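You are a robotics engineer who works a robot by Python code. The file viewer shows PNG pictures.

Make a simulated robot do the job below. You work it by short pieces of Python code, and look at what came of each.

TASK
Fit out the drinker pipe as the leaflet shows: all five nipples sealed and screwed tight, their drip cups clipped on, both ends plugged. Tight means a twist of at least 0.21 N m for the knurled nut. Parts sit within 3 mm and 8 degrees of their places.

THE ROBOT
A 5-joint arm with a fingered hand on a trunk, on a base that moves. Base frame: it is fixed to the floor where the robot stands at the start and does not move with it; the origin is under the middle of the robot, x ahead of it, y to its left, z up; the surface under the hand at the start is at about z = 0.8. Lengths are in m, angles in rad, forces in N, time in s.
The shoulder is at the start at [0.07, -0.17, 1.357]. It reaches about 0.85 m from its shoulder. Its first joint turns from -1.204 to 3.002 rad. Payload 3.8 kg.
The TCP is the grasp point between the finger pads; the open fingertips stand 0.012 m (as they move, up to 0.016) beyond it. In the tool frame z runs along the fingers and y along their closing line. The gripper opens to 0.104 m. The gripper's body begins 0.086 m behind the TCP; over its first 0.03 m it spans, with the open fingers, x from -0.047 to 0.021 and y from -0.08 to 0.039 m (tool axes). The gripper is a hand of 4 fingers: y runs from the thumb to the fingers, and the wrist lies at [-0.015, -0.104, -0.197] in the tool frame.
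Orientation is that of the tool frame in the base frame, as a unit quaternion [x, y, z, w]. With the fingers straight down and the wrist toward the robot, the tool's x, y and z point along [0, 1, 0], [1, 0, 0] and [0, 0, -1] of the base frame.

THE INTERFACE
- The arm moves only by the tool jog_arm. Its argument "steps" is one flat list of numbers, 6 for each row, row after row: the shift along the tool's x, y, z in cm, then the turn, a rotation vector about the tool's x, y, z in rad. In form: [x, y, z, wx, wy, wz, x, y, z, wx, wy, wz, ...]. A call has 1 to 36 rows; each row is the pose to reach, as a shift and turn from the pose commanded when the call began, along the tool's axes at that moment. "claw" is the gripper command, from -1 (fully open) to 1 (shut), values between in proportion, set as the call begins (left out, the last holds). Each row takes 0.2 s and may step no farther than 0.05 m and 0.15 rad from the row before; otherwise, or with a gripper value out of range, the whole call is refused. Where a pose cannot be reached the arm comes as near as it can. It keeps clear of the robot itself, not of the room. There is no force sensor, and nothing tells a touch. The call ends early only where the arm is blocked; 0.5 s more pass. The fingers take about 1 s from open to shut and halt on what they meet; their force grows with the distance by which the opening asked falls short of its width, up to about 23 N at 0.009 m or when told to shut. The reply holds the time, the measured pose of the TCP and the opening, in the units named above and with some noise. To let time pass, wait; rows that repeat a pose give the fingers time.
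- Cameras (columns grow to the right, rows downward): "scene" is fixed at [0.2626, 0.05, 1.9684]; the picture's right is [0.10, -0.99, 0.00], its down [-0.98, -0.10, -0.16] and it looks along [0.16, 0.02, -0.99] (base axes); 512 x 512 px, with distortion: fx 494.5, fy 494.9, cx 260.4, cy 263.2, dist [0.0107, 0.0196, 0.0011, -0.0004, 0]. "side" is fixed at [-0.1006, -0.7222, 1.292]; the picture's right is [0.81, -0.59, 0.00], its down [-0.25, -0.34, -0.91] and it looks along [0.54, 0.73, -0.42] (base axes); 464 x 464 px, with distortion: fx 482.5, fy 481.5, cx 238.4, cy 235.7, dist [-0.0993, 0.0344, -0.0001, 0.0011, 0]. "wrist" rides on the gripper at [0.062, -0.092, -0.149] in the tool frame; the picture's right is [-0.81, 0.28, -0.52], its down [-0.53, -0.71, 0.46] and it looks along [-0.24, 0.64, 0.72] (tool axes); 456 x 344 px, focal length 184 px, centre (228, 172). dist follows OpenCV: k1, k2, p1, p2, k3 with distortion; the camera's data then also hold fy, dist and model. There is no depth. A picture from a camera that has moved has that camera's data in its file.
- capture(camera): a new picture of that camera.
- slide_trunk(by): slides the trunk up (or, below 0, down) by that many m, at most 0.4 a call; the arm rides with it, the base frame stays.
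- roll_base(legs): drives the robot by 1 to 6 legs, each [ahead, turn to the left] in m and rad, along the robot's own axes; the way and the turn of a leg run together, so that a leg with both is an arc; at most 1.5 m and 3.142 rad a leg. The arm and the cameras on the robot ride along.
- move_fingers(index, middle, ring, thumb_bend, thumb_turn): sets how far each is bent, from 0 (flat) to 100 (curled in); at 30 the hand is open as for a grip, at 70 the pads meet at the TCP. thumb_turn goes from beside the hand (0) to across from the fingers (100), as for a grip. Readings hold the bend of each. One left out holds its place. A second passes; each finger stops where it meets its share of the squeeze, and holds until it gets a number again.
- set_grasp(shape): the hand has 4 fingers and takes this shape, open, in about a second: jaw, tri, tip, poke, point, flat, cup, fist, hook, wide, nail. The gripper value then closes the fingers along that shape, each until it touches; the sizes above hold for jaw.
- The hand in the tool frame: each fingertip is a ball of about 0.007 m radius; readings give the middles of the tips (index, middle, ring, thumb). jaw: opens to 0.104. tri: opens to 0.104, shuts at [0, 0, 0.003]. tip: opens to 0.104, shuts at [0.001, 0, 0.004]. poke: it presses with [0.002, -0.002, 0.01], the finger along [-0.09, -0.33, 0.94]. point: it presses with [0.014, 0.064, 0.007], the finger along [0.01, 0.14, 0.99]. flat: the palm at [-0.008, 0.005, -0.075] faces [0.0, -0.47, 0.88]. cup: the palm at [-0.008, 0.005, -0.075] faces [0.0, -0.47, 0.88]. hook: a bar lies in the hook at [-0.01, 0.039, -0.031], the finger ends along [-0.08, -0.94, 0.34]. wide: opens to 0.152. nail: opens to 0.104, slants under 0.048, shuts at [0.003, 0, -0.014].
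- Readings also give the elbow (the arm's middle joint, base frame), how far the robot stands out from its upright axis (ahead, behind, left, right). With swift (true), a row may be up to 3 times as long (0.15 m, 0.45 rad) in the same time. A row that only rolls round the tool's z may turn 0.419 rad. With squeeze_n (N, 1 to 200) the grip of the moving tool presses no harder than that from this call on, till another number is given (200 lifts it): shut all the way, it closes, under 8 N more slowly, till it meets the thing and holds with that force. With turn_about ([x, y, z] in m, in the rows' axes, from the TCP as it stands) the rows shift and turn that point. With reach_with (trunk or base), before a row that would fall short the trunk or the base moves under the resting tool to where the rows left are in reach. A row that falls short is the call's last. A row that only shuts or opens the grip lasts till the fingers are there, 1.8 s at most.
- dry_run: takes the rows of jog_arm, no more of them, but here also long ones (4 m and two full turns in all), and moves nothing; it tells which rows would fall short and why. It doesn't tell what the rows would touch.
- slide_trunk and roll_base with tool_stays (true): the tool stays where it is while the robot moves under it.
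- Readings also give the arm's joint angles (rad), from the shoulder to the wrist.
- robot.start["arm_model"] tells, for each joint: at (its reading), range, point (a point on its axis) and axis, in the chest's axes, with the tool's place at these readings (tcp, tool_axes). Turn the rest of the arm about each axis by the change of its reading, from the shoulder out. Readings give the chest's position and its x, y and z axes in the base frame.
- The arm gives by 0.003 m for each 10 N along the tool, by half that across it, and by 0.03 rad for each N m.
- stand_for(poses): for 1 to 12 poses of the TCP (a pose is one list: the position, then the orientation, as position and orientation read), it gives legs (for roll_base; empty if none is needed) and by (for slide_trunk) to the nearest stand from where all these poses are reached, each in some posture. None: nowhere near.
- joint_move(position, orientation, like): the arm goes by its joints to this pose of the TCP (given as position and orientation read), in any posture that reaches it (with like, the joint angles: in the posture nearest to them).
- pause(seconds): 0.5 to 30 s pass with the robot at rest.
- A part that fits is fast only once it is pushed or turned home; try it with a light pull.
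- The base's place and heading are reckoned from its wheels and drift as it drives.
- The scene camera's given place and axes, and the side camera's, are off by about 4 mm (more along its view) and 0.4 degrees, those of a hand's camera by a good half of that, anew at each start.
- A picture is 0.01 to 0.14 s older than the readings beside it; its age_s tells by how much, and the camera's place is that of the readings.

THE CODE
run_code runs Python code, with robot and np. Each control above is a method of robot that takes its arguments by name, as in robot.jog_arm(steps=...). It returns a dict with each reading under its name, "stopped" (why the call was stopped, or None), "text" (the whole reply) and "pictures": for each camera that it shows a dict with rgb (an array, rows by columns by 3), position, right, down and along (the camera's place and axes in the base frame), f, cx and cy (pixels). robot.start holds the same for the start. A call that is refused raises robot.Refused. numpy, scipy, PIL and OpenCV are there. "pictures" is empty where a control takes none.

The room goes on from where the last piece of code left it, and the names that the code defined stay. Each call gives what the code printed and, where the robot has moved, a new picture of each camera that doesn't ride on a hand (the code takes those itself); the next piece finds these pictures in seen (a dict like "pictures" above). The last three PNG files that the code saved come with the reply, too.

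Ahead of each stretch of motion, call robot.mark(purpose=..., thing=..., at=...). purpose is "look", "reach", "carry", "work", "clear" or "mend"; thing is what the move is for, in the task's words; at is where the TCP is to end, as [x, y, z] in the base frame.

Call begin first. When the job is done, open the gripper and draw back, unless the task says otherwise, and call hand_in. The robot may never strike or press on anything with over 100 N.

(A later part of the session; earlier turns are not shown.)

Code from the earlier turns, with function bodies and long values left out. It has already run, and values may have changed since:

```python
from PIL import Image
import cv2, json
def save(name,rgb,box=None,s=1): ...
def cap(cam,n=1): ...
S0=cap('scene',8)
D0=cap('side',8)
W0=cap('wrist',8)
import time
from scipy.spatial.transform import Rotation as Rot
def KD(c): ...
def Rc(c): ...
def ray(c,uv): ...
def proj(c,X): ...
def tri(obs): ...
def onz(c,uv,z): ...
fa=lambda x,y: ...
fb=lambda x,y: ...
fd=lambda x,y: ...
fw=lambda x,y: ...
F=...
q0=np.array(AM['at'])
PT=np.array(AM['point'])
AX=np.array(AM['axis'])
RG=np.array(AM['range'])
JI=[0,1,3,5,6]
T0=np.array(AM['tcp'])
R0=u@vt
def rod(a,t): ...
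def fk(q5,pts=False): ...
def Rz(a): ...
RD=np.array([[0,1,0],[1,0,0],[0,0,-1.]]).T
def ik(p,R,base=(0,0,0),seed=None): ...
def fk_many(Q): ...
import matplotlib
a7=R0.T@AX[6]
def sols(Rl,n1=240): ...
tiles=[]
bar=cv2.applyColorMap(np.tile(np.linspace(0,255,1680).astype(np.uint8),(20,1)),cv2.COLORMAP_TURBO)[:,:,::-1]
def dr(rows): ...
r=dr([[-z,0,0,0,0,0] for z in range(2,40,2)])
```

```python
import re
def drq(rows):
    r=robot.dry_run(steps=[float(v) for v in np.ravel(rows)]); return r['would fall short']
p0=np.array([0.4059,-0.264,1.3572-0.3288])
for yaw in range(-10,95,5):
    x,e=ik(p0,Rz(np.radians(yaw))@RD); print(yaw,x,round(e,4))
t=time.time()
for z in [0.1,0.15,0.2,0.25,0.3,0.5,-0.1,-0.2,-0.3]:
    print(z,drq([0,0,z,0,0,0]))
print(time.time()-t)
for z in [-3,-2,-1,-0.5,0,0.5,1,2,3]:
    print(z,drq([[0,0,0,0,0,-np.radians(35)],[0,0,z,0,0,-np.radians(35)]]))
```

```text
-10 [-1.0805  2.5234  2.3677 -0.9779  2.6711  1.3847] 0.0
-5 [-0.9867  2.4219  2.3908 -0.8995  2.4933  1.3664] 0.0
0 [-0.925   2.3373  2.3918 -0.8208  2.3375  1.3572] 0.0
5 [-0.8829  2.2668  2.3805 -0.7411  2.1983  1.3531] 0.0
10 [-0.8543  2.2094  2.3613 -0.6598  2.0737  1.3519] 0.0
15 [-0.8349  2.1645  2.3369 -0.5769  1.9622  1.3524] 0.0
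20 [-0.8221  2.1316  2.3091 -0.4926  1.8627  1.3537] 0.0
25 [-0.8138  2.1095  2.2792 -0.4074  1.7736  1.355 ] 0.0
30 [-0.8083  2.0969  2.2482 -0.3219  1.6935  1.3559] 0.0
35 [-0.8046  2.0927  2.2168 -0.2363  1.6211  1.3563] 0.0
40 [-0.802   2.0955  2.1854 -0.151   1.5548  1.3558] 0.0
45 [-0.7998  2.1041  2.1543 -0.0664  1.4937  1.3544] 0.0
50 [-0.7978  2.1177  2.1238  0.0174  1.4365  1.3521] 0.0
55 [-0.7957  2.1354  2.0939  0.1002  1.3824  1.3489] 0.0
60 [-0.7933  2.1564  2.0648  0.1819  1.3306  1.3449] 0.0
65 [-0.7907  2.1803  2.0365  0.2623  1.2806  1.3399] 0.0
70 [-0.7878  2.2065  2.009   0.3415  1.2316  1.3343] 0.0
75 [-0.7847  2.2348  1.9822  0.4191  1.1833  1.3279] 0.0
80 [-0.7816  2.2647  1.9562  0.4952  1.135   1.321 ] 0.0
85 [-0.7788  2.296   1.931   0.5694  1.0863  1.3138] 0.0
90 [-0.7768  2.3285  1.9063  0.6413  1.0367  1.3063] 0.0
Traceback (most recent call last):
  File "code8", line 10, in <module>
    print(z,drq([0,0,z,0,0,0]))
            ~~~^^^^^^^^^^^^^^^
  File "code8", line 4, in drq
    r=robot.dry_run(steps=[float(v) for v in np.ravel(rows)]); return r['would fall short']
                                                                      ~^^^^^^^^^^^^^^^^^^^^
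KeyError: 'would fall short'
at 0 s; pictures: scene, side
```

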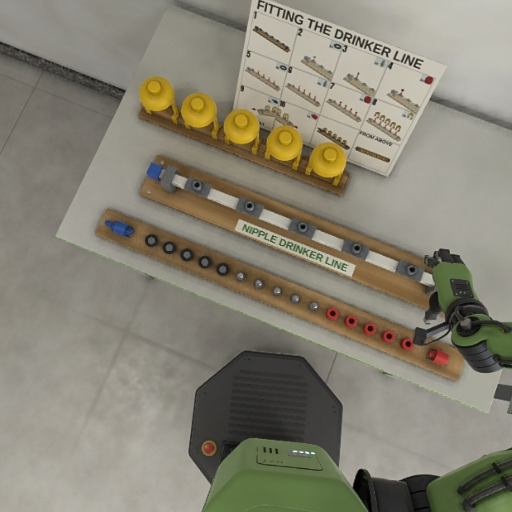

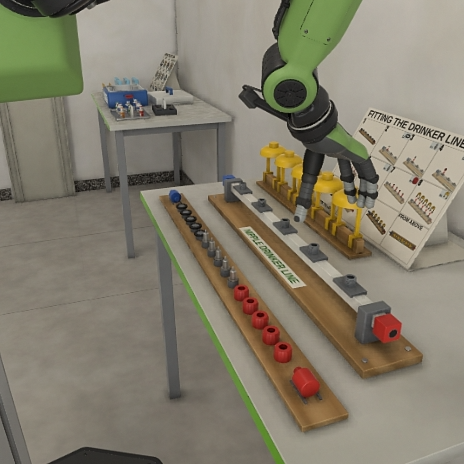

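```python
def drq(rows):
    r=robot.dry_run(steps=[float(v) for v in np.ravel(rows)]); return r['text'].split('\n')[0]
t=time.time()
for z in [0.1,0.2,0.3,0.4,0.5,0.6,-0.1,-0.2,-0.3,-0.4,-0.5]:
    print(z,drq([0,0,z,0,0,0])[:150])
print(time.time()-t)
for z in [-3,-1,-0.6,-0.4,0,0.4,0.6,1,3]:
    print(z,drq([[0,0,0,0,0,-np.radians(35)],[0,0,z,0,0,-np.radians(35)]])[:230])
```

```text
0.1 every row is in reach
0.2 every row is in reach
0.3 every row is in reach
0.4 every row is in reach
0.5 every row is in reach
0.6 would fall short: row 1 (row 1: the arm can't take that pose from this posture; short by 0.004 m and 0.0 rad; no clear posture reaches the last pose f
-0.1 every row is in reach
-0.2 every row is in reach
-0.3 every row is in reach
-0.4 every row is in reach
-0.5 every row is in reach
2.3203494548797607
-3 would fall short: row 1, 2 (row 1: the arm can't take that pose from this posture; short by 0.002 m and 0.559 rad; no clear posture reaches the last pose from here; with reach_with the robot looks for a place from which the rows a
-1 would fall short: row 1, 2 (row 1: the arm can't take that pose from this posture; short by 0.002 m and 0.559 rad; no clear posture reaches the last pose from here; it does with the tool turned by [0.209, 0.157, 0.0] rad about the
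-0.6 would fall short: row 1, 2 (row 1: the arm can't take that pose from this posture; short by 0.002 m and 0.559 rad; no clear posture reaches the last pose from here; it does with the tool turned by [0.262, -0.052, 0.0] rad about th
-0.4 would fall short: row 1 (row 1: the arm can't take that pose from this posture; short by 0.002 m and 0.559 rad; no clear posture reaches the last pose from here; it does with the tool turned by [0.262, -0.052, 0.0] rad about the b
0 would fall short: row 1 (row 1: the arm can't take that pose from this posture; short by 0.002 m and 0.559 rad; another posture of the arm reaches the last pose; with reach_with the robot looks for a place from which the rows are 
0.4 would fall short: row 1, 2 (row 1: the arm can't take that pose from this posture; short by 0.002 m and 0.559 rad; no clear posture reaches the last pose from here; it does with the tool turned by [0.052, 0.262, 0.0] rad about the
0.6 would fall short: row 1, 2 (row 1: the arm can't take that pose from this posture; short by 0.002 m and 0.559 rad; no clear posture reaches the last pose from here; it does with the tool turned by [0.052, 0.262, 0.0] rad about the
1 would fall short: row 1, 2 (row 1: the arm can't take that pose from this posture; short by 0.002 m and 0.559 rad; no clear posture reaches the last pose from here; with reach_with the robot looks for a place from which the rows a
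3 would fall short: row 1, 2 (row 1: the arm can't take that pose from this posture; short by 0.002 m and 0.559 rad; no clear posture reaches the last pose from here; it does with the tool turned by [-0.157, 0.209, 0.0] rad about th
at 0 s; pictures: scene, side
```

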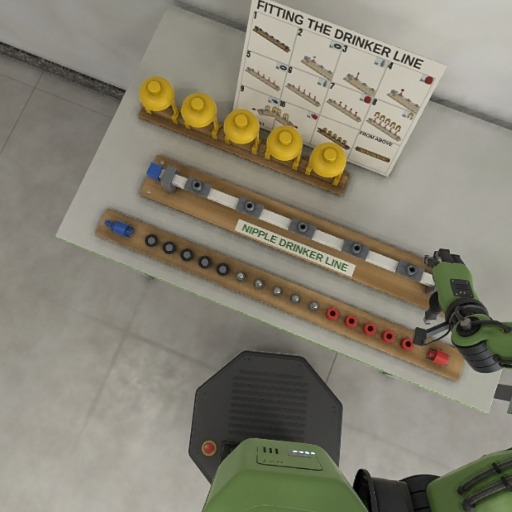

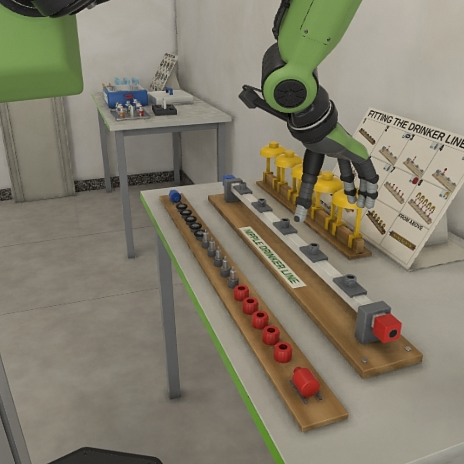

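```python
save('a.png',S0['rgb'],(130,65,360,205),6)
save('b.png',D0['rgb'],(215,130,385,270),8)
save('c.png',W0['rgb'],(0,0,200,240),5)
for k,c,uv,z in [('tableFL',S0,(55,236),0.795),('tableFR',S0,(490,412),0.795),('tableBL',S0,(170,7),0.795),('leg',D0,(174,398),0.0),('legs',S0,(149,278),0.0),('legs2',S0,(388,373),0)]:
    print(k,onz(c,uv,z))
print(tri([(S0,(55,236)),(D0,(140,190))]))
for uv in [(248,351),(303,357),(342,402),(341,457),(196,389),(190,447)]:
    print(uv,onz(S0,uv,0.25),onz(S0,uv,0.35))
```

```text
tableFL [0.4719 0.5714 0.795 ]
tableFR [ 0.1688 -0.486   0.795 ]
tableBL [1.1089 0.3753 0.795 ]
leg [0.4993 0.5007 0.    ]
legs [0.4821 0.5219 0.    ]
legs2 [ 0.209 -0.454  0.   ]
(array([0.4723, 0.5687, 0.7999]), [array([ 0.3, -0.5]), array([-0.5,  0. ])])
(248, 351) [0.2396 0.0902 0.25  ] [0.241  0.0879 0.35  ]
(303, 357) [ 0.2389 -0.0986  0.25  ] [ 0.2403 -0.09    0.35  ]
(342, 402) [ 0.1049 -0.242   0.25  ] [ 0.114 -0.225  0.35 ]
(341, 457) [-0.0699 -0.2516  0.25  ] [-0.0505 -0.2341  0.35  ]
(196, 389) [0.0965 0.2513 0.25  ] [0.1062 0.2396 0.35  ]
(190, 447) [-0.0899  0.2476  0.25  ] [-0.0694  0.2361  0.35  ]
at 0 s; pictures: a.png, b.png, c.png
```

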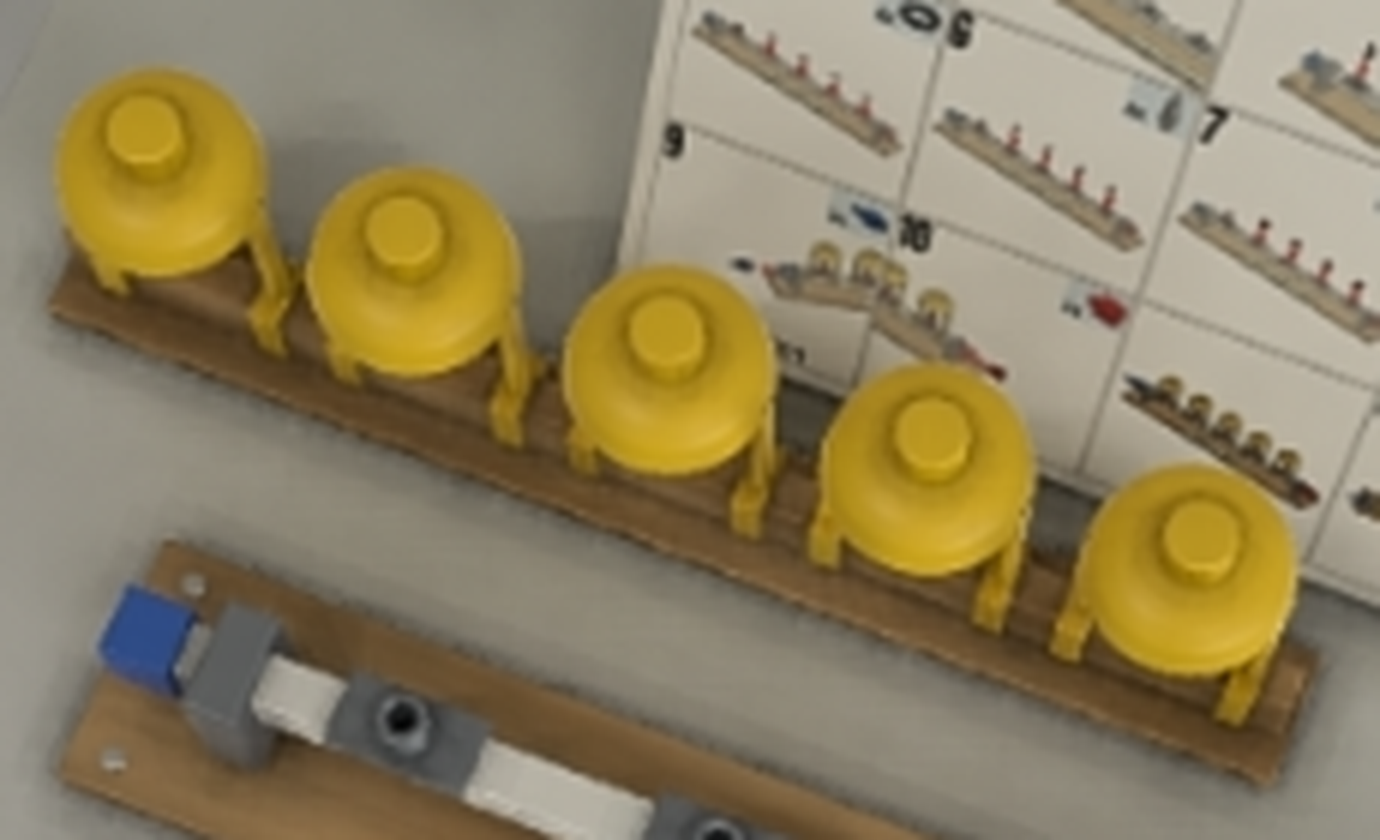

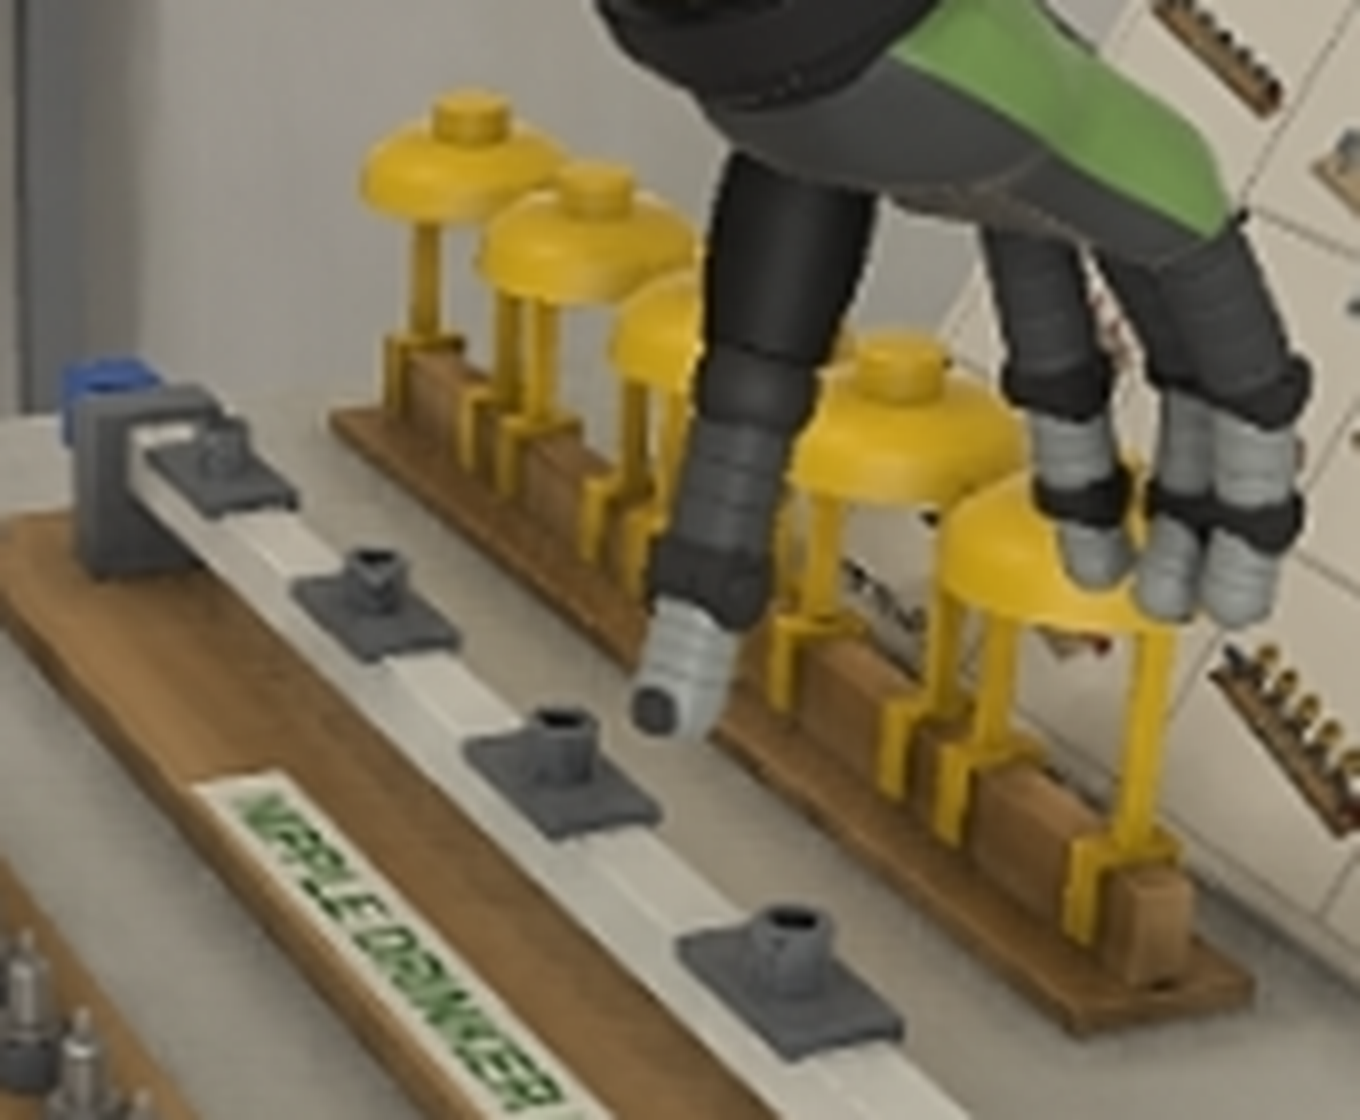

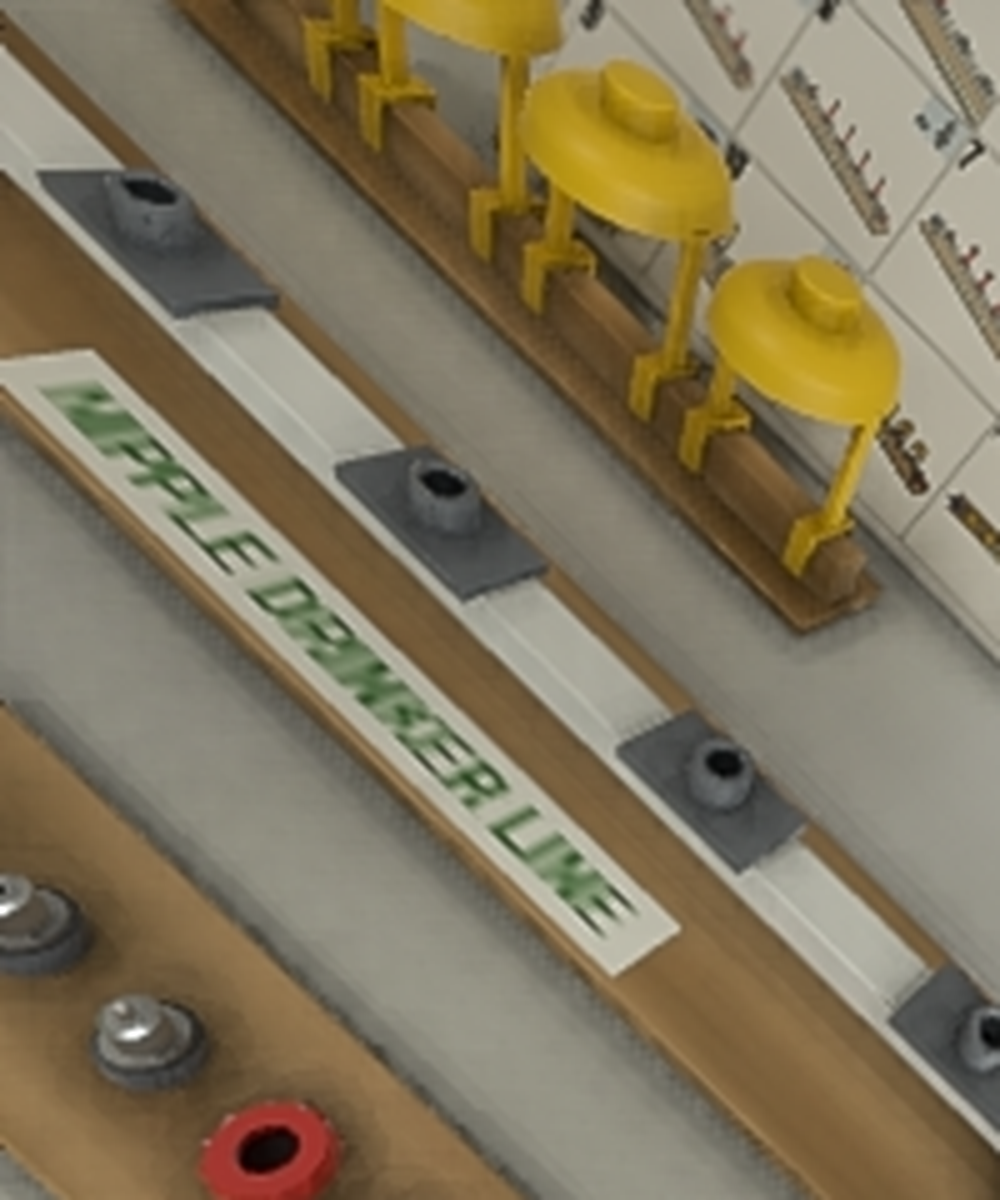

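```python
fa2=lambda x,y:(130+x/6-.5,65+y/6-.5); fd2=lambda x,y:(215+x/8-.5,130+y/8-.5)
TH=np.arctan2(-0.1445,0.4967); EA=np.array([np.cos(TH),np.sin(TH),0]); EL=np.array([-np.sin(TH),np.cos(TH),0]); print(np.degrees(TH))
def al(X): X=np.asarray(X); return np.array([X@EA,X@EL,X[...,2]]).T
def xyz(a,l,z): return a*EA+l*EL+np.array([0,0,z])
for k,a,b in [('c1',(144,128),(472,100)),('c2',(403,230),(598,175)),('c4',(931,435),(902,347)),('rail corner',(1270,775),(1080,1022)),('rail cornerL',(50,305),(332,412))]:
    X,e=tri([(S0,fa2(*a)),(D0,fd2(*b))]); print(k,al(X),e)
for k,(a,b,c) in F.items():
    X,e=tri([(S0,a),(D0,b)]); print(k,al(X))
AXn=AX/np.maximum(np.linalg.norm(AX,axis=1,keepdims=True),1e-9)
MOD=dict(PT=PT[JI].copy(),AX=AXn[JI].copy(),q0=q0[JI].copy(),T0=T0.copy(),R0=R0.copy())
def fkJ(Q,M=None):
    M=M or MOD
    Q=np.atleast_2d(Q);N=len(Q);R=np.tile(np.eye(3),(N,1,1));t=np.zeros((N,3));ps=[];ws=[]
    for k in range(5):
        ps.append(R@M['PT'][k]+t); ws.append(R@M['AX'][k])
        Rj=Rot.from_rotvec(np.outer(Q[:,k]-M['q0'][k],M['AX'][k])).as_matrix()
        t=np.einsum('nij,nj->ni',R,M['PT'][k]-Rj@M['PT'][k])+t; R=R@Rj
    p=R@M['T0']+t
    J=np.zeros((N,6,6))
    for k in range(5):
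        J[:,:3,k]=np.cross(ws[k],p-ps[k]); J[:,3:,k]=ws[k]
    J[:,2,5]=1
    return p,R@M['R0'],J,np.stack(ps,1)
QS=np.array([-0.85,1.8,1.9,0.0,1.3])
def ikv(P,Rs,seed=None,it=40):
    P=np.atleast_2d(P);N=len(P); Rs=np.broadcast_to(Rs,(N,3,3))
    X=np.tile(np.r_[QS,0],(N,1)) if seed is None else np.broadcast_to(seed,(N,6)).copy()
    if seed is None: X[:,5]=P[:,2]+0.35
    for i in range(it):
        p,R,J,_=fkJ(X[:,:5]); p[:,2]+=X[:,5]
        e=np.c_[P-p,Rot.from_matrix(Rs@R.transpose(0,2,1)).as_rotvec()]
        if np.abs(e).max()<1e-7: break
        d=np.linalg.solve(J.transpose(0,2,1)@J+1e-7*np.eye(6),np.einsum('nji,nj->ni',J,e)[...,None])[...,0]
        X+=d*np.minimum(1,0.3/np.maximum(np.abs(d).max(1,keepdims=True),1e-9))
    ok=(np.abs(e).max(1)<1e-4)
    mar=np.minimum(X[:,:5]-RG[JI,0],RG[JI,1]-X[:,:5]).min(1)
    return X,np.where(ok,mar,-9)
xs=np.arange(0.15,0.61,0.05);ys=np.arange(-0.2,-0.72,-0.05);yaws=np.arange(-40,121,5)
print('rows x, cols y',ys)
for tol in (0.004,):
  for x in xs[::-1]:
    line=''
    for y in ys:
        Rs=np.array([Rz(np.radians(a))@RD for a in yaws])
        X,m=ikv(np.tile([x,y,0],(len(yaws),1)),Rs); h=X[:,5]; ok=m>0.03
        best=(0,0,0)
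        for i in range(len(yaws)):
            j=i
            while j<len(yaws) and ok[j] and np.ptp(h[i:j+1])<=2*tol: j+=1
            if j-1-i>best[0]: best=(j-1-i,yaws[i],h[i:j].mean())
        rng=yaws[ok]
        line+=(f'{best[1]:4d}+{best[0]*5:3d} {best[2]:.2f}[{rng.min():3d},{rng.max():3d}]|' if best[0] else ' '*22+'|')
    print(f'{x:.2f}',line)
```

```text
-16.22077379832982
c1 [0.679  0.557  0.9427] [array([ 0.4, -0.5]), array([-0.4,  0.1])]
c2 [0.6797 0.4524 0.9408] [array([ 0.6, -0.7]), array([-0.7,  0.2])]
c4 [0.6785 0.241  0.9421] [array([ 0.7, -0.8]), array([-0.9,  0.3])]
rail corner [0.6536 0.0753 0.801 ] [array([ 0.4, -0.4]), array([-0.7,  0.2])]
rail cornerL [0.6507 0.6194 0.8053] [array([ 0.3, -0.4]), array([-0.4,  0.1])]
s1 [0.5198 0.3914 0.888 ]
s2 [0.5196 0.2618 0.8885]
s3 [0.5196 0.133  0.8888]
s4 [0.5195 0.0036 0.8886]
s5 [ 0.5199 -0.1259  0.8893]
n1 [ 0.3696 -0.0041  0.8288]
n2 [ 0.3698 -0.0499  0.8282]
n3 [ 0.3701 -0.0959  0.8284]
n4 [ 0.3701 -0.1415  0.8274]
n5 [ 0.3701 -0.1875  0.8277]
r1 [0.3697 0.4533 0.8231]
r2 [0.3697 0.4079 0.822 ]
r3 [0.3699 0.3625 0.8213]
r4 [0.3698 0.3162 0.8216]
r5 [0.3699 0.2705 0.8213]
p1 [0.3684 0.2229 0.8491]
p5 [0.3684 0.0423 0.8483]
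boardL [0.4673 0.5322 0.8097]
rackL [0.3383 0.5925 0.8041]
rackR [ 0.3364 -0.3248  0.8053]
redplug [ 0.369  -0.2663  0.8255]
blueplug [0.3692 0.5341 0.8216]
rows x, cols y [-0.2  -0.25 -0.3  -0.35 -0.4  -0.45 -0.5  -0.55 -0.6  -0.65 -0.7 ]
0.60                       |                      |                      |                      |                      |                      |                      |                      |                      |                      |                      |
0.55                       |                      |                      |                      |                      |                      |                      |                      |                      |                      |                      |
0.50                       |                      |                      |  10+  5 0.31[-10, 70]|   0+  5 0.34[-15, 75]|  -5+  5 0.35[-15, 70]|                      |                      |                      |                      |                      |
0.45                       |  10+  5 0.29[  5, 75]|  10+ 15 0.32[-10,115]|  90+ 20 0.26[-15,120]|  -5+ 15 0.37[-20,115]|  85+ 20 0.26[-20,110]|  90+ 15 0.21[-25,105]| -25+  5 0.40[-25, 70]| -20+  5 0.38[-25, 45]|                      |                      |
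0.40   25+ 20 0.26[ 25, 75]|   0+ 55 0.32[ -5,115]|  10+ 45 0.36[-15,120]|   0+ 45 0.38[-20,110]| -20+ 55 0.40[-25,100]| -25+ 40 0.42[-25, 95]| -25+ 30 0.42[-30, 90]| -30+ 15 0.43[-30, 90]| -25+ 10 0.41[-30, 70]| -35+  5 0.40[-35, 40]|                      |
0.35   45+ 25 0.30[ 45,110]|  35+ 35 0.36[ 20,120]|  20+ 45 0.40[-20,110]|  10+ 40 0.42[-25, 90]|  -5+ 40 0.44[-30, 80]| -15+ 40 0.45[-35, 75]| -25+ 35 0.46[-35, 75]| -35+ 35 0.45[-35, 75]| -40+ 25 0.45[-40, 75]| -40+ 10 0.43[-40, 55]| -40+  5 0.41[-40, 25]|
0.30   55+ 30 0.35[ 55,120]|  35+ 60 0.39[ 25,110]|  20+ 55 0.43[ -5, 80]|   0+ 45 0.46[-30, 70]| -15+ 40 0.48[-40, 60]| -20+ 35 0.49[-40, 60]| -25+ 30 0.50[-40, 60]| -30+ 25 0.49[-40, 60]| -40+ 30 0.48[-40, 60]| -40+ 20 0.46[-40, 70]| -40+ 10 0.44[-40, 35]|
0.25   65+ 40 0.38[ 65,120]|  30+ 30 0.42[ 20, 60]|   5+ 35 0.46[-15, 50]|  25+ 15 0.49[-20, 45]|  20+ 10 0.50[-25, 45]| -15+  5 0.55[-30, 45]| -30+  5 0.56[-35, 45]| -40+ 25 0.54[-40, 50]| -40+ 25 0.52[-40, 50]| -40+ 20 0.50[-40, 55]| -40+ 10 0.47[-40, 40]|
0.20                       |  15+  5 0.46[ -5, 25]|  15+  5 0.50[-10, 25]|  15+  5 0.53[-20, 30]|  10+  5 0.55[-25, 30]|  10+  5 0.55[-30, 35]|   5+  5 0.55[-40, 35]|  20+  5 0.51[-40, 40]| -40+ 10 0.57[-40, 40]| -40+ 10 0.54[-40, 45]| -40+ 10 0.50[-40, 50]|
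0.15                       |                      |                      |                      |                      |                      |  25+  5 0.54[-35, 30]|                      |                      | -40+  5 0.58[-40, 40]| -40+  5 0.53[-40, 45]|
at 0 s; pictures: none, as the robot has not moved
```

```python
LR=[0.4533-0.0458*k for k in range(15)]
TG={}
for i in range(5):
    TG[f'r{i+1}']=(0.37,LR[i],0.82); TG[f'p{i+1}']=(0.37,LR[5+i],0.835); TG[f'n{i+1}']=(0.37,LR[10+i],0.82)
    TG[f's{i+1}']=(0.52,0.3914-0.1293*i,0.89); TG[f'c{i+1}']=(0.679,0.557-0.1053*i,0.935)
TG['bp']=(0.37,0.534,0.82);TG['rp']=(0.37,-0.266,0.82);TG['be']=(0.52,0.53,0.86);TG['re']=(0.52,-0.265,0.86)
gx=np.arange(0.0,0.66,0.0125);gy=np.arange(-0.78,-0.15,0.0125);gw=np.arange(-45,131,5)
GX,GY,GW=np.meshgrid(gx,gy,gw,indexing='ij')
Rs=Rot.from_euler('z',GW.ravel()[:,None],degrees=True).as_matrix()@RD
t=time.time()
X,m=ikv(np.c_[GX.ravel(),GY.ravel(),0*GX.ravel()],Rs,it=30); print(time.time()-t)
HT=X[:,5].reshape(GX.shape);MT=m.reshape(GX.shape);XT=X.reshape(GX.shape+(6,))
g=np.hypot(*np.gradient(HT,0.0125,axis=(0,1)))
GOOD=(MT>0.08)&(g<1.6)&(XT[...,2]>0.6)
def look(x,y):
    i=int(round((x-gx[0])/0.0125));j=int(round((y-gy[0])/0.0125))
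    if not(0<=i<len(gx) and 0<=j<len(gy)): return None
    return i,j
def table(C,names,phis=range(-10,121,10)):
    print('    '+''.join(f'{p:^10d}' for p in phis))
    for k in names:
        a,l,z=TG[k];line=''
        for ph in phis:
            x,y,_=Rz(-np.radians(ph))@[a-C[0],l-C[1],0]; ij=look(x,y)
            ok=GOOD[ij]&(HT[ij]+z<1.44) if ij else np.zeros(1,bool)
            line+=f'{gw[ok].min()+ph:4d}..{gw[ok].max()+ph:<4d}' if ok.any() else ' '*10
        print(f'{k:4s}'+line)
table((0.02,0.14),sorted(TG))
```

```text
28.421700954437256
       -10        0         10        20        30        40        50        60        70        80        90       100       110       120    
be                                                                                    65..120   65..190   65..165   60..150   70..140  105..140 
bp                                                                                              75..125   75..195   70..155   90..145  110..140 
c1                                                                                    60..65    65..80    65..90    60..90    65..80            
c2                                                                          50..65    55..85    55..105   50..115   65..110                     
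c3                                                                55..60    45..85    45..115   40..125   80..130   95..115                     
c4                                                      50..55    35..85    35..120   30..125   80..115   95..115                               
c5                                            40..45    25..110   30..110   20..115   70..105   85..105                                         
n1                        65..80    45..75    35..50    40..55    55..60    70..70                                                              
n2                        45..125   30..55    25..50    40..55    60..60                                                                        
n3              30..90    15..75    20..50    25..50    45..50    60..60                                                                        
n4    20..25    10..110    5..60    10..45    25..45    45..55    60..60                                                                        
n5   -20..60   -20..85     0..55     5..45    30..45    45..55                                                                                  
p1                                                               105..155   85..95    70..85    85..90   100..100                               
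p2                                                     110..120   85..90    65..75    75..80    90..90                                          
p3                                                      85..100   65..70    60..70    80..80                                                    
p4                                            85..135   55..65    50..65    65..70                                                              
p5                                  70..120   55..65    40..55    55..60    70..70                                                              
r1                                                                                    90..95    70..195   60..145   90..130  105..130  125..135 
r2                                                                                    95..140   85..165   85..125   90..120  110..125  130..130 
r3                                                                                    95..180   85..120   85..115  100..115  120..120           
r4                                                                         110..145   90..135   80..105   85..105  105..110  120..120           
r5                                                                          95..145   80..95    75..95    95..100  110..110                     
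re     5..5    -10..70   -10..80   -15..80   -15..65    20..65    45..70                                                                        
rp   -25..85   -25..70   -10..50     0..45    25..50    40..55                                                                                  
s1                                                                          50..105   55..170   50..140   75..125  115..125                     
s2                                                                40..125   35..135   30..110   90..105                                         
s3                                            30..75    25..140   15..105   50..90                                                              
s4                                  10..90    10..110    0..85    60..75                                                                        
s5              15..20     0..70    -5..100  -10..75    40..70    70..70
at 0 s; pictures: none, as the robot has not moved
```

```python
table((-0.04,0.14),[k for k in sorted(TG) if k[0] in 'rpns'],range(0,111,10))
table((0.0,0.0),[k for k in sorted(TG) if k[0] in 'rpns'],range(0,111,10))
table((0.08,0.2),[k for k in sorted(TG) if k[0] in 'csb' or k in('rp','re')],range(-10,111,10))
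```

```text
0         10        20        30        40        50        60        70        80        90       100       110    
n1              45..55    30..120   30..75    30..65    50..65    70..70                                                    
n2              25..90    10..95   -15..65    35..60    55..65    70..70                                                    
n3     5..45    -5..115  -15..70    20..60    35..60    55..65    70..70                                                    
n4   -10..65   -10..90   -20..60    15..55    35..60    55..65                                                              
n5   -15..90   -15..80   -25..60    15..55    35..55    50..65                                                              
p1                                                      75..160   65..100   65..95    85..95                                
p2                                            80..125   60..105   60..85    70..85    90..90                                
p3                                  75..95    60..130   55..85    55..80    75..85                                          
p4                                  55..140   45..80    45..75    60..75                                                    
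p5                        55..100   35..95    40..70    45..70    70..75                                                    
r1                                                                          65..120   60..170   55..140   85..130  105..130 
r2                                                                80..80    60..165   55..150   80..125   90..120  110..125 
r3                                                                75..110   65..165   75..125   80..115   95..115  120..120 
r4                                                                75..160   65..125   75..110   85..110  105..115  120..120 
r5                                                      85..120   65..135   70..105   70..100   95..105  110..110           
re   -10..15    -5..45   -10..70   -15..75    -5..70    10..15                                                              
rp   -20..95   -25..70    -5..55    10..55    30..55                                                                        
s1                                                                50..95    50..150   50..140   50..125  105..125  115..130 
s2                                            60..60    40..115   35..140   30..120   80..110  105..110                     
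s3                                  35..60    25..125   20..115   35..100   80..95   100..100                               
s4                        10..60    15..130    5..100   30..85    70..85                                                    
s5               0..45     0..90     0..90    -5..80    45..75    65..80                                                    
        0         10        20        30        40        50        60        70        80        90       100       110    
n1                                            75..105   55..75    60..75    75..80    90..90                                
n2                                  75..140   50..70    45..65    60..70    80..80                                          
n3                        70..110   50..80    40..60    50..65    65..70                                                    
n4              60..70    45..110   35..60    35..55    55..60    70..70                                                    
n5              35..120   25..70    25..55    40..55    55..60                                                              
p1                                                                          90..180   80..125   85..115  100..115  120..120 
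p2                                                               100..145   75..135   80..105   90..105  110..110           
p3                                                                85..150   75..100   75..100   95..100                     
p4                                                      95..160   75..100   70..90    85..90   100..100                     
p5                                           100..120   75..105   65..80    70..80    90..90                                
r1                                                                                    95..100   75..155   75..180   70..155 
r2                                                                                    75..120   75..195   70..160   65..145 
r3                                                                                    70..150   70..170   60..140   90..135 
r4                                                                          75..105   65..190   60..145   90..130  100..130 
r5                                                                          85..150   70..155   85..130   90..120  110..125 
re               0..65     0..105  -10..80    10..70    50..70    65..75                                                    
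rp    10..85    -5..70    15..55    20..50    45..55    60..60                                                              
s1                                                                          65..90    65..125   65..165   60..150   95..140 
s2                                                                55..95    55..160   50..145   60..130  110..125  125..130 
s3                                                      40..115   40..145   30..115   80..110                               
s4                                  35..65    25..150   20..115   45..95    90..90                                          
s5                        15..70    10..125    5..90    45..80    80..80                                                    
       -10        0         10        20        30        40        50        60        70        80        90       100       110    
be                                                                                    60..115   60..175   55..145   75..135  110..135 
bp                                                                                             110..140   95..185  100..140  100..130 
c1                                                                                    60..90    60..115   60..130   55..135  105..135 
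c2                                                                          50..90    50..130   45..140   85..130  110..130  115..130 
c3                                                                40..85    40..140   35..130   90..120  110..115                     
c4                                                      30..80    30..140   25..120   90..105                                         
c5                                            20..70    20..130   15..110   75..95                                                    
re   -20..20   -20..65   -25..70   -25..60    10..55    25..60                                                                        
rp   -35..65   -25..40   -10..35    10..40    30..45                                                                                  
s1                                                                70..75    50..145   45..135   70..115  110..110                     
s2                                                      70..100   55..135   55..100   75..90                                          
s3                                  50..55    40..140   35..95    45..75                                                              
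s4                         0..80     0..105   20..70    50..65                                                                        
s5             -10..65   -10..90   -20..65    35..60    60..60
at 0 s; pictures: none, as the robot has not moved
```

```python
for i in range(4):
    r=robot.dry_run(steps=[0,0,0,0,0,0]); print(r['fingertips at the last pose, as now bent (base frame)'])
for i in range(6):
    r=robot.capture(camera='wrist'); p=r['pictures']['wrist']; print(list(r.keys()),p['position'],p['right'],p['along'],p['age_s'])
import os
print(os.listdir('.'))
```

```text
[[0.464, -0.258, 1.025], [0.465, -0.275, 1.024], [0.465, -0.292, 1.028], [0.347, -0.264, 1.026]]
[[0.464, -0.258, 1.025], [0.465, -0.275, 1.024], [0.465, -0.292, 1.028], [0.347, -0.264, 1.026]]
[[0.464, -0.258, 1.025], [0.465, -0.275, 1.024], [0.465, -0.292, 1.028], [0.347, -0.264, 1.026]]
[[0.464, -0.258, 1.025], [0.465, -0.275, 1.024], [0.465, -0.292, 1.028], [0.347, -0.264, 1.026]]
['stopped', 'text', 'taken', 'pictures'] [ 0.3146 -0.2039  1.1789] [ 0.2759 -0.8103  0.517 ] [ 0.6451 -0.2427 -0.7246] 0.045
['stopped', 'text', 'taken', 'pictures'] [ 0.3146 -0.2039  1.1789] [ 0.2759 -0.8103  0.517 ] [ 0.6451 -0.2427 -0.7246] 0.045
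['stopped', 'text', 'taken', 'pictures'] [ 0.3146 -0.2039  1.1789] [ 0.2759 -0.8103  0.517 ] [ 0.6451 -0.2427 -0.7246] 0.045
['stopped', 'text', 'taken', 'pictures'] [ 0.3146 -0.2039  1.1789] [ 0.2759 -0.8103  0.517 ] [ 0.6451 -0.2427 -0.7246] 0.045
['stopped', 'text', 'taken', 'pictures'] [ 0.3146 -0.2039  1.1789] [ 0.2759 -0.8103  0.517 ] [ 0.6451 -0.2427 -0.7246] 0.045
['stopped', 'text', 'taken', 'pictures'] [ 0.3146 -0.2039  1.1789] [ 0.2759 -0.8103  0.517 ] [ 0.6451 -0.2427 -0.7246] 0.045
['now.json', '.link', '.new', 'a.png', '.mark', 'c.png', '.shown', 'printed.txt', 'pics', 'b.png']
at 0 s; pictures: scene, side
```

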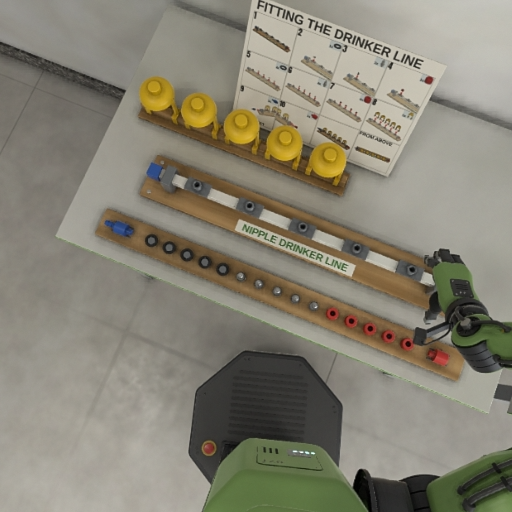

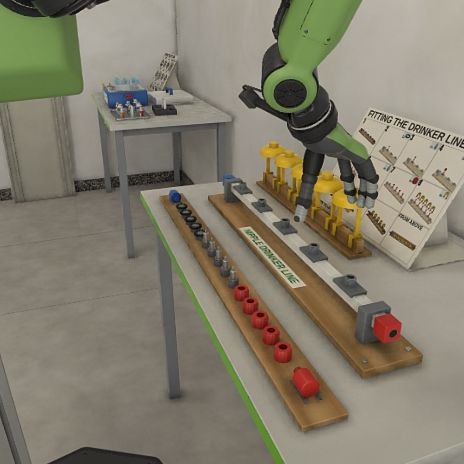

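```python
CMD=dict(p=T0.copy(),R=RD.copy(),x=np.r_[q0[JI],0.0])   # commanded pose in chest axes
def yaw_of(R): return np.arctan2(R[1,1],R[0,1])
def rows_from(poses,p0=None,R0_=None):
    p0=CMD['p'] if p0 is None else p0; Rr=CMD['R'] if R0_ is None else R0_
    return np.array([np.r_[100*Rr.T@(p-p0),Rot.from_matrix(Rr.T@R).as_rotvec()] for p,R in poses])
def onman(x,y,R,seed):
    X,m=ikv(np.array([[x,y,0.]]),R,seed=seed); return np.array([x,y,-X[0,5]]),X[0],m[0]
def ease(n):
    t=np.arange(1,n+1)/n
    if n<4: return t
    return 0.45*t+0.55*(t*t*(3-2*t))
def path_to(x,y,yaw,n=None,vs=0.03,vr=0.10,R1=None):
    pa=CMD['p'];Ra=CMD['R']; Rb=Rz(yaw)@RD if R1 is None else R1
    rv=Rot.from_matrix(Rb@Ra.T).as_rotvec()
    def mk(ts):
        seed=CMD['x'].copy(); seed[5]=-pa[2]; out=[];ms=[]
        for t in ts:
            R=Rot.from_rotvec(rv*t).as_matrix()@Ra
            p,seed,m=onman(pa[0]+(x-pa[0])*t,pa[1]+(y-pa[1])*t,R,seed); out.append((p,R)); ms.append(m)
        return out,ms,seed
    if n is None:
        o,_,_=mk(np.arange(1,13)/12); L=np.linalg.norm(np.diff([pa]+[p for p,R in o],axis=0),axis=1).max()*12
        n=int(min(36,max(1,np.ceil(max(L/vs,np.linalg.norm(rv)/vr)))))
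    return mk(ease(n))
def shortrows(rows):
    t=drq(rows)
    if t.startswith('every'): return []
    return [int(v) for v in re.findall(r'\d+',t.split('(')[0])]
for tg in [(0.40,-0.33,65),(0.40,-0.40,30),(0.3,-0.3,45),(0.25,-0.45,0),(0.42,-0.45,80),(0.3,-0.6,20),(0.45,-0.3,30),(0.35,-0.35,-10)]:
    o,ms,xs_=path_to(tg[0],tg[1],np.radians(tg[2]),n=9)
    dzs=np.arange(-8,8.1,0.64)*1e-3
    ps=o+[(o[-1][0]+[0,0,d],o[-1][1]) for d in dzs]
    t=time.time(); s=shortrows(rows_from(ps)); okz=[d for i,d in enumerate(dzs) if i+10 not in s]
    print(tg,'h',round(xs_[5],4),'minmargin',round(min(ms),2),'path short',[k for k in s if k<10],'band',(round(min(okz)*1e3,1),round(max(okz)*1e3,1)) if okz else None,round(time.time()-t,1))
```

```text
(0.4, -0.33, 65) h 0.3589 minmargin 0.14 path short [] band (np.float64(-4.8), np.float64(4.8)) 0.6
(0.4, -0.4, 30) h 0.4013 minmargin 0.15 path short [] band (np.float64(-4.2), np.float64(3.5)) 0.7
(0.3, -0.3, 45) h 0.4313 minmargin 0.12 path short [] band (np.float64(-3.5), np.float64(3.5)) 0.8
(0.25, -0.45, 0) h 0.5338 minmargin 0.12 path short [] band (np.float64(-5.4), np.float64(4.8)) 0.7
(0.42, -0.45, 80) h 0.3239 minmargin 0.15 path short [] band (np.float64(-6.7), np.float64(6.7)) 0.7
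(0.3, -0.6, 20) h 0.439 minmargin 0.17 path short [] band (np.float64(-4.8), np.float64(4.8)) 0.9
(0.45, -0.3, 30) h 0.3162 minmargin 0.14 path short [] band (np.float64(-4.8), np.float64(4.2)) 0.6
(0.35, -0.35, -10) h 0.3981 minmargin 0.12 path short [] band (np.float64(-4.8), np.float64(4.2)) 0.7
at 0 s; pictures: scene, side
```

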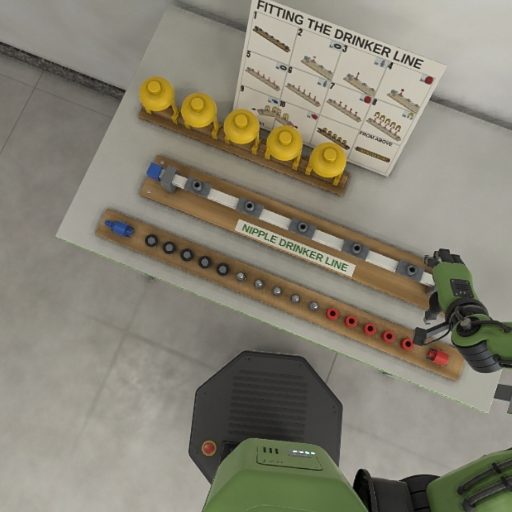

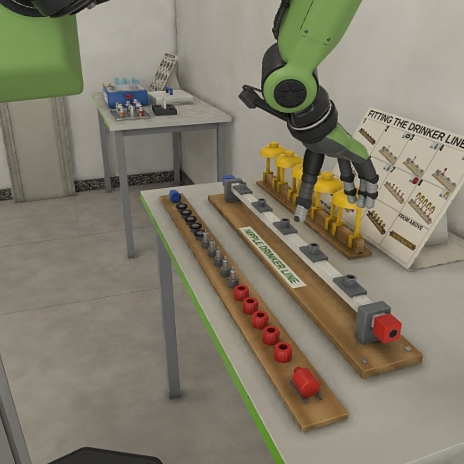

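```python
yaws=np.arange(-45,131,5);Rs_=Rot.from_euler('z',yaws[:,None],degrees=True).as_matrix()@RD
for rad in (0.48,0.52,0.55,0.58,0.61):
    for tol in (0.008,0.012):
        line=f'{rad} {tol}: '
        for b in range(-35,-66,-5):
            x,y=rad*np.cos(np.radians(b)),rad*np.sin(np.radians(b))
            X,m=ikv(np.tile([x,y,0],(len(yaws),1)),Rs_); h=X[:,5]; ok=m>0.04; best=(0,0,0)
            for i in range(len(yaws)):
                j=i
                while j<len(yaws) and ok[j] and np.ptp(h[i:j+1])<=2*tol: j+=1
                if j-1-i>best[0]: best=(j-1-i,yaws[i],h[i:j].mean())
            line+=f'{b}:{best[1]:4d}+{best[0]*5:3d} {best[2]:.2f}| '
        print(line)
# sensitivity of h to tilt
for x,y,w in [(0.38,-0.40,30),(0.38,-0.40,-10),(0.38,-0.40,60)]:
    R=Rz(np.radians(w))@RD; h0=ikv([[x,y,0.]],R)[0][0,5]
    print([(ikv([[x,y,0.]],Rot.from_rotvec(v).as_matrix()@R)[0][0,5]-h0)*1e3 for v in np.radians([[1,0,0],[0,1,0]])])
```

```text
0.48 0.008: -35: -10+ 75 0.34| -40:  10+ 65 0.38| -45:   5+ 65 0.42| -50: -10+ 65 0.46| -55: -15+ 30 0.50| -60:   5+ 15 0.52| -65:   5+ 10 0.55| 
0.48 0.012: -35: -10+ 80 0.34| -40:   0+ 90 0.38| -45:   0+ 90 0.42| -50: -15+ 80 0.45| -55: -15+ 45 0.50| -60:  10+ 25 0.51| -65:   5+ 15 0.55| 
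0.52 0.008: -35:   0+ 50 0.34| -40: -15+ 75 0.38| -45:  -5+ 60 0.41| -50: -10+ 60 0.45| -55: -25+ 55 0.49| -60: -15+ 15 0.53| -65:  -5+ 10 0.56| 
0.52 0.012: -35:  -5+ 55 0.34| -40: -15+ 85 0.37| -45: -25+ 95 0.41| -50: -15+ 75 0.45| -55: -25+ 65 0.48| -60: -15+ 25 0.53| -65:  -5+ 15 0.55| 
0.55 0.008: -35:   5+ 30 0.33| -40: -10+ 55 0.37| -45: -20+ 70 0.41| -50: -15+ 55 0.44| -55: -25+ 55 0.48| -60: -35+ 40 0.52| -65: -15+ 10 0.56| 
0.55 0.012: -35:   0+ 35 0.33| -40: -10+ 65 0.37| -45: -20+ 80 0.40| -50: -30+ 80 0.44| -55: -30+ 70 0.47| -60: -40+ 55 0.52| -65: -20+ 15 0.56| 
0.58 0.008: -35:   5+ 15 0.32| -40:  -5+ 35 0.36| -45: -20+ 55 0.40| -50: -30+ 65 0.43| -55: -25+ 50 0.47| -60: -35+ 45 0.50| -65: -45+ 25 0.56| 
0.58 0.012: -35:   5+ 25 0.32| -40:  -5+ 45 0.36| -45: -20+ 65 0.40| -50: -30+ 75 0.43| -55: -35+ 70 0.46| -60: -35+ 55 0.50| -65: -45+ 30 0.56| 
0.61 0.008: -35:   5+ 10 0.32| -40:   0+ 20 0.35| -45: -15+ 35 0.39| -50: -25+ 50 0.42| -55: -35+ 55 0.45| -60: -35+ 45 0.49| -65: -40+ 35 0.53| 
0.61 0.012: -35:   5+ 15 0.31| -40:  85+ 30 0.23| -45: -20+ 45 0.39| -50: -25+ 60 0.42| -55: -35+ 65 0.45| -60: -40+ 55 0.49| -65: -45+ 45 0.53| 
[np.float64(-0.8958789973103065), np.float64(-0.18426730869863794)]
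[np.float64(1.4451864655193325), np.float64(1.5889178143313476)]
[np.float64(-2.813800620653506), np.float64(-0.7363535211621364)]
at 0 s; pictures: none, as the robot has not moved
```

```python
LOG=[]; VIEWS=[]; ST=dict(stand=0,last=robot.start)
def rd(r,tag=''):
    ST['last']=r; LOG.append(dict(tag=tag,stand=ST['stand'],cmd=(CMD['p'].copy(),CMD['R'].copy()),**{k:v for k,v in r.items() if k not in('pictures',)}))
    if r['stopped']: print('STOPPED',tag,r['stopped'])
    return r
def tcp(r=None):
    r=r or ST['last']; return np.array(r['position']),Rot.from_quat(r['orientation']).as_matrix()
def chest(r=None):
    r=r or ST['last']; return np.array(r['chest position']),Rz(r['robot x, y, heading'][2])
def to_world(p):
    c,B=chest(); return c+B@p
def show(r=None):
    r=r or ST['last']; p,R=tcp(r); c,B=chest(r)
    e=B.T@(p-c)-CMD['p']; er=Rot.from_matrix(B.T@R@CMD['R'].T).as_rotvec()
    print('t',r['time'],'pos',p,'table',al(p),'yaw_t %.1f'%np.degrees(yaw_of(R)-TH),'err mm',np.round(e*1e3,1),'rad',np.round(er,3),'w',r['grip_width'],'bend',r['bend'],'H',c[2])
def jog(poses,seed=None,tag='jog',check=True,**kw):
    rows=rows_from(poses)
    if check:
        s=drq(rows)
        if not s.startswith('every'): raise RuntimeError(s)
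    r=robot.jog_arm(steps=[float(v) for v in rows.ravel()],**kw)
    CMD['p'],CMD['R']=poses[-1][0].copy(),poses[-1][1].copy()
    if seed is not None: CMD['x']=seed.copy()
    return rd(r,tag)
def wv(tag,n=1):
    c=cap('wrist',n); c['tag']=tag;c['stand']=ST['stand'];c['r']={k:v for k,v in ST['last'].items() if k!='pictures'}; VIEWS.append(c); return c
W0['tag']='start';W0['stand']=0;W0['r']={k:v for k,v in robot.start.items() if k!='pictures'};VIEWS.append(W0)
C=np.array([0.0,0.14]);ph=np.radians(84)
x,y,_=Rz(-ph)@[0.37-C[0],LR[0]-C[1],0]
o,ms,sd=path_to(x,y,np.radians(66)); print(x,y,len(o),min(ms),sd,[round(1.357+p[2],3) for p,R in o])
robot.mark(purpose='reach',thing='sealing ring 1',at=[float(v) for v in xyz(0.37,LR[0],0.82)])
r=rd(robot.set_grasp(shape='tri'),'tri'); print(r['text'])
r=jog(o,sd,claw=0.0); print(r['text']); show()
W1=wv('yaw66',4)
save('a.png',W1['rgb'],None,3)
```

```text
0.35025924122791174 -0.3352243337445053 12 0.12948059686242486 [-1.015   1.941   1.8607  0.3411  0.9568  0.4054] [np.float64(1.028), np.float64(1.025), np.float64(1.016), np.float64(1.004), np.float64(0.991), np.float64(0.98), np.float64(0.971), np.float64(0.964), np.float64(0.959), np.float64(0.955), np.float64(0.953), np.float64(0.952)]
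time: 0.9
position: [0.4061, -0.2642, 1.0289]
orientation: [0.707, 0.707, 0.0, 0.001]
grip_width: 0.1019
shape: tri
bend: [31.0, 30.0, 92.0, 30.0, 97.0]
fingertips: [[0.0081, 0.0582, 0.0028], [-0.0106, 0.0594, 0.0038], [-0.0248, -0.0068, -0.0502], [-0.0002, -0.0587, 0.002]]
joint angles: [-0.925, 2.337, 0.0, 2.393, 0.0, -0.822, 2.337]
elbow: [0.2766, -0.4154, 1.476]
trunk travel left (down, up): [-0.81, 0.13]
robot x, y, heading: [0.0012, 0.0013, 0.0]
stands out: [0.482, 0.272, 0.309, 0.494]
chest position: [0.0007, 0.0003, 1.3572]
chest axes: [[1.0, 0.0, 0.0], [0.0, 1.0, 0.0002], [0.0, -0.0002, 1.0]]
time: 3.8
position: [0.351, -0.3355, 0.952]
orientation: [0.207, 0.978, -0.001, -0.002]
grip_width: 0.0517
shape: tri
bend: [50.0, 50.0, 95.0, 50.0, 100.0]
fingertips: [[0.0083, 0.0328, 0.0048], [-0.0086, 0.0339, 0.002], [-0.0249, -0.0062, -0.0561], [-0.0001, -0.0336, 0.0029]]
joint angles: [-1.018, 1.946, 0.0, 1.861, 0.0, 0.34, 0.958]
elbow: [0.1887, -0.4837, 1.3972]
joints allow a turn about the tool's z of: [0.0, 0.0]
trunk travel left (down, up): [-0.81, 0.13]
robot x, y, heading: [0.0012, 0.0013, 0.0]
stands out: [0.405, 0.272, 0.309, 0.557]
chest position: [0.0011, 0.0004, 1.3572]
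chest axes: [[1.0, 0.0, -0.0003], [0.0, 1.0, 0.0001], [0.0003, -0.0001, 1.0]]
t 3.8 pos [ 0.351  -0.3355  0.952 ] table [ 0.4307 -0.2241  0.952 ] yaw_t 82.3 err mm [-0.4 -0.7  0.2] rad [-0.001  0.004  0.002] w 0.0517 bend [50.0, 50.0, 95.0, 50.0, 100.0] H 1.3572
at 4 s; pictures: scene, side, a.png
```

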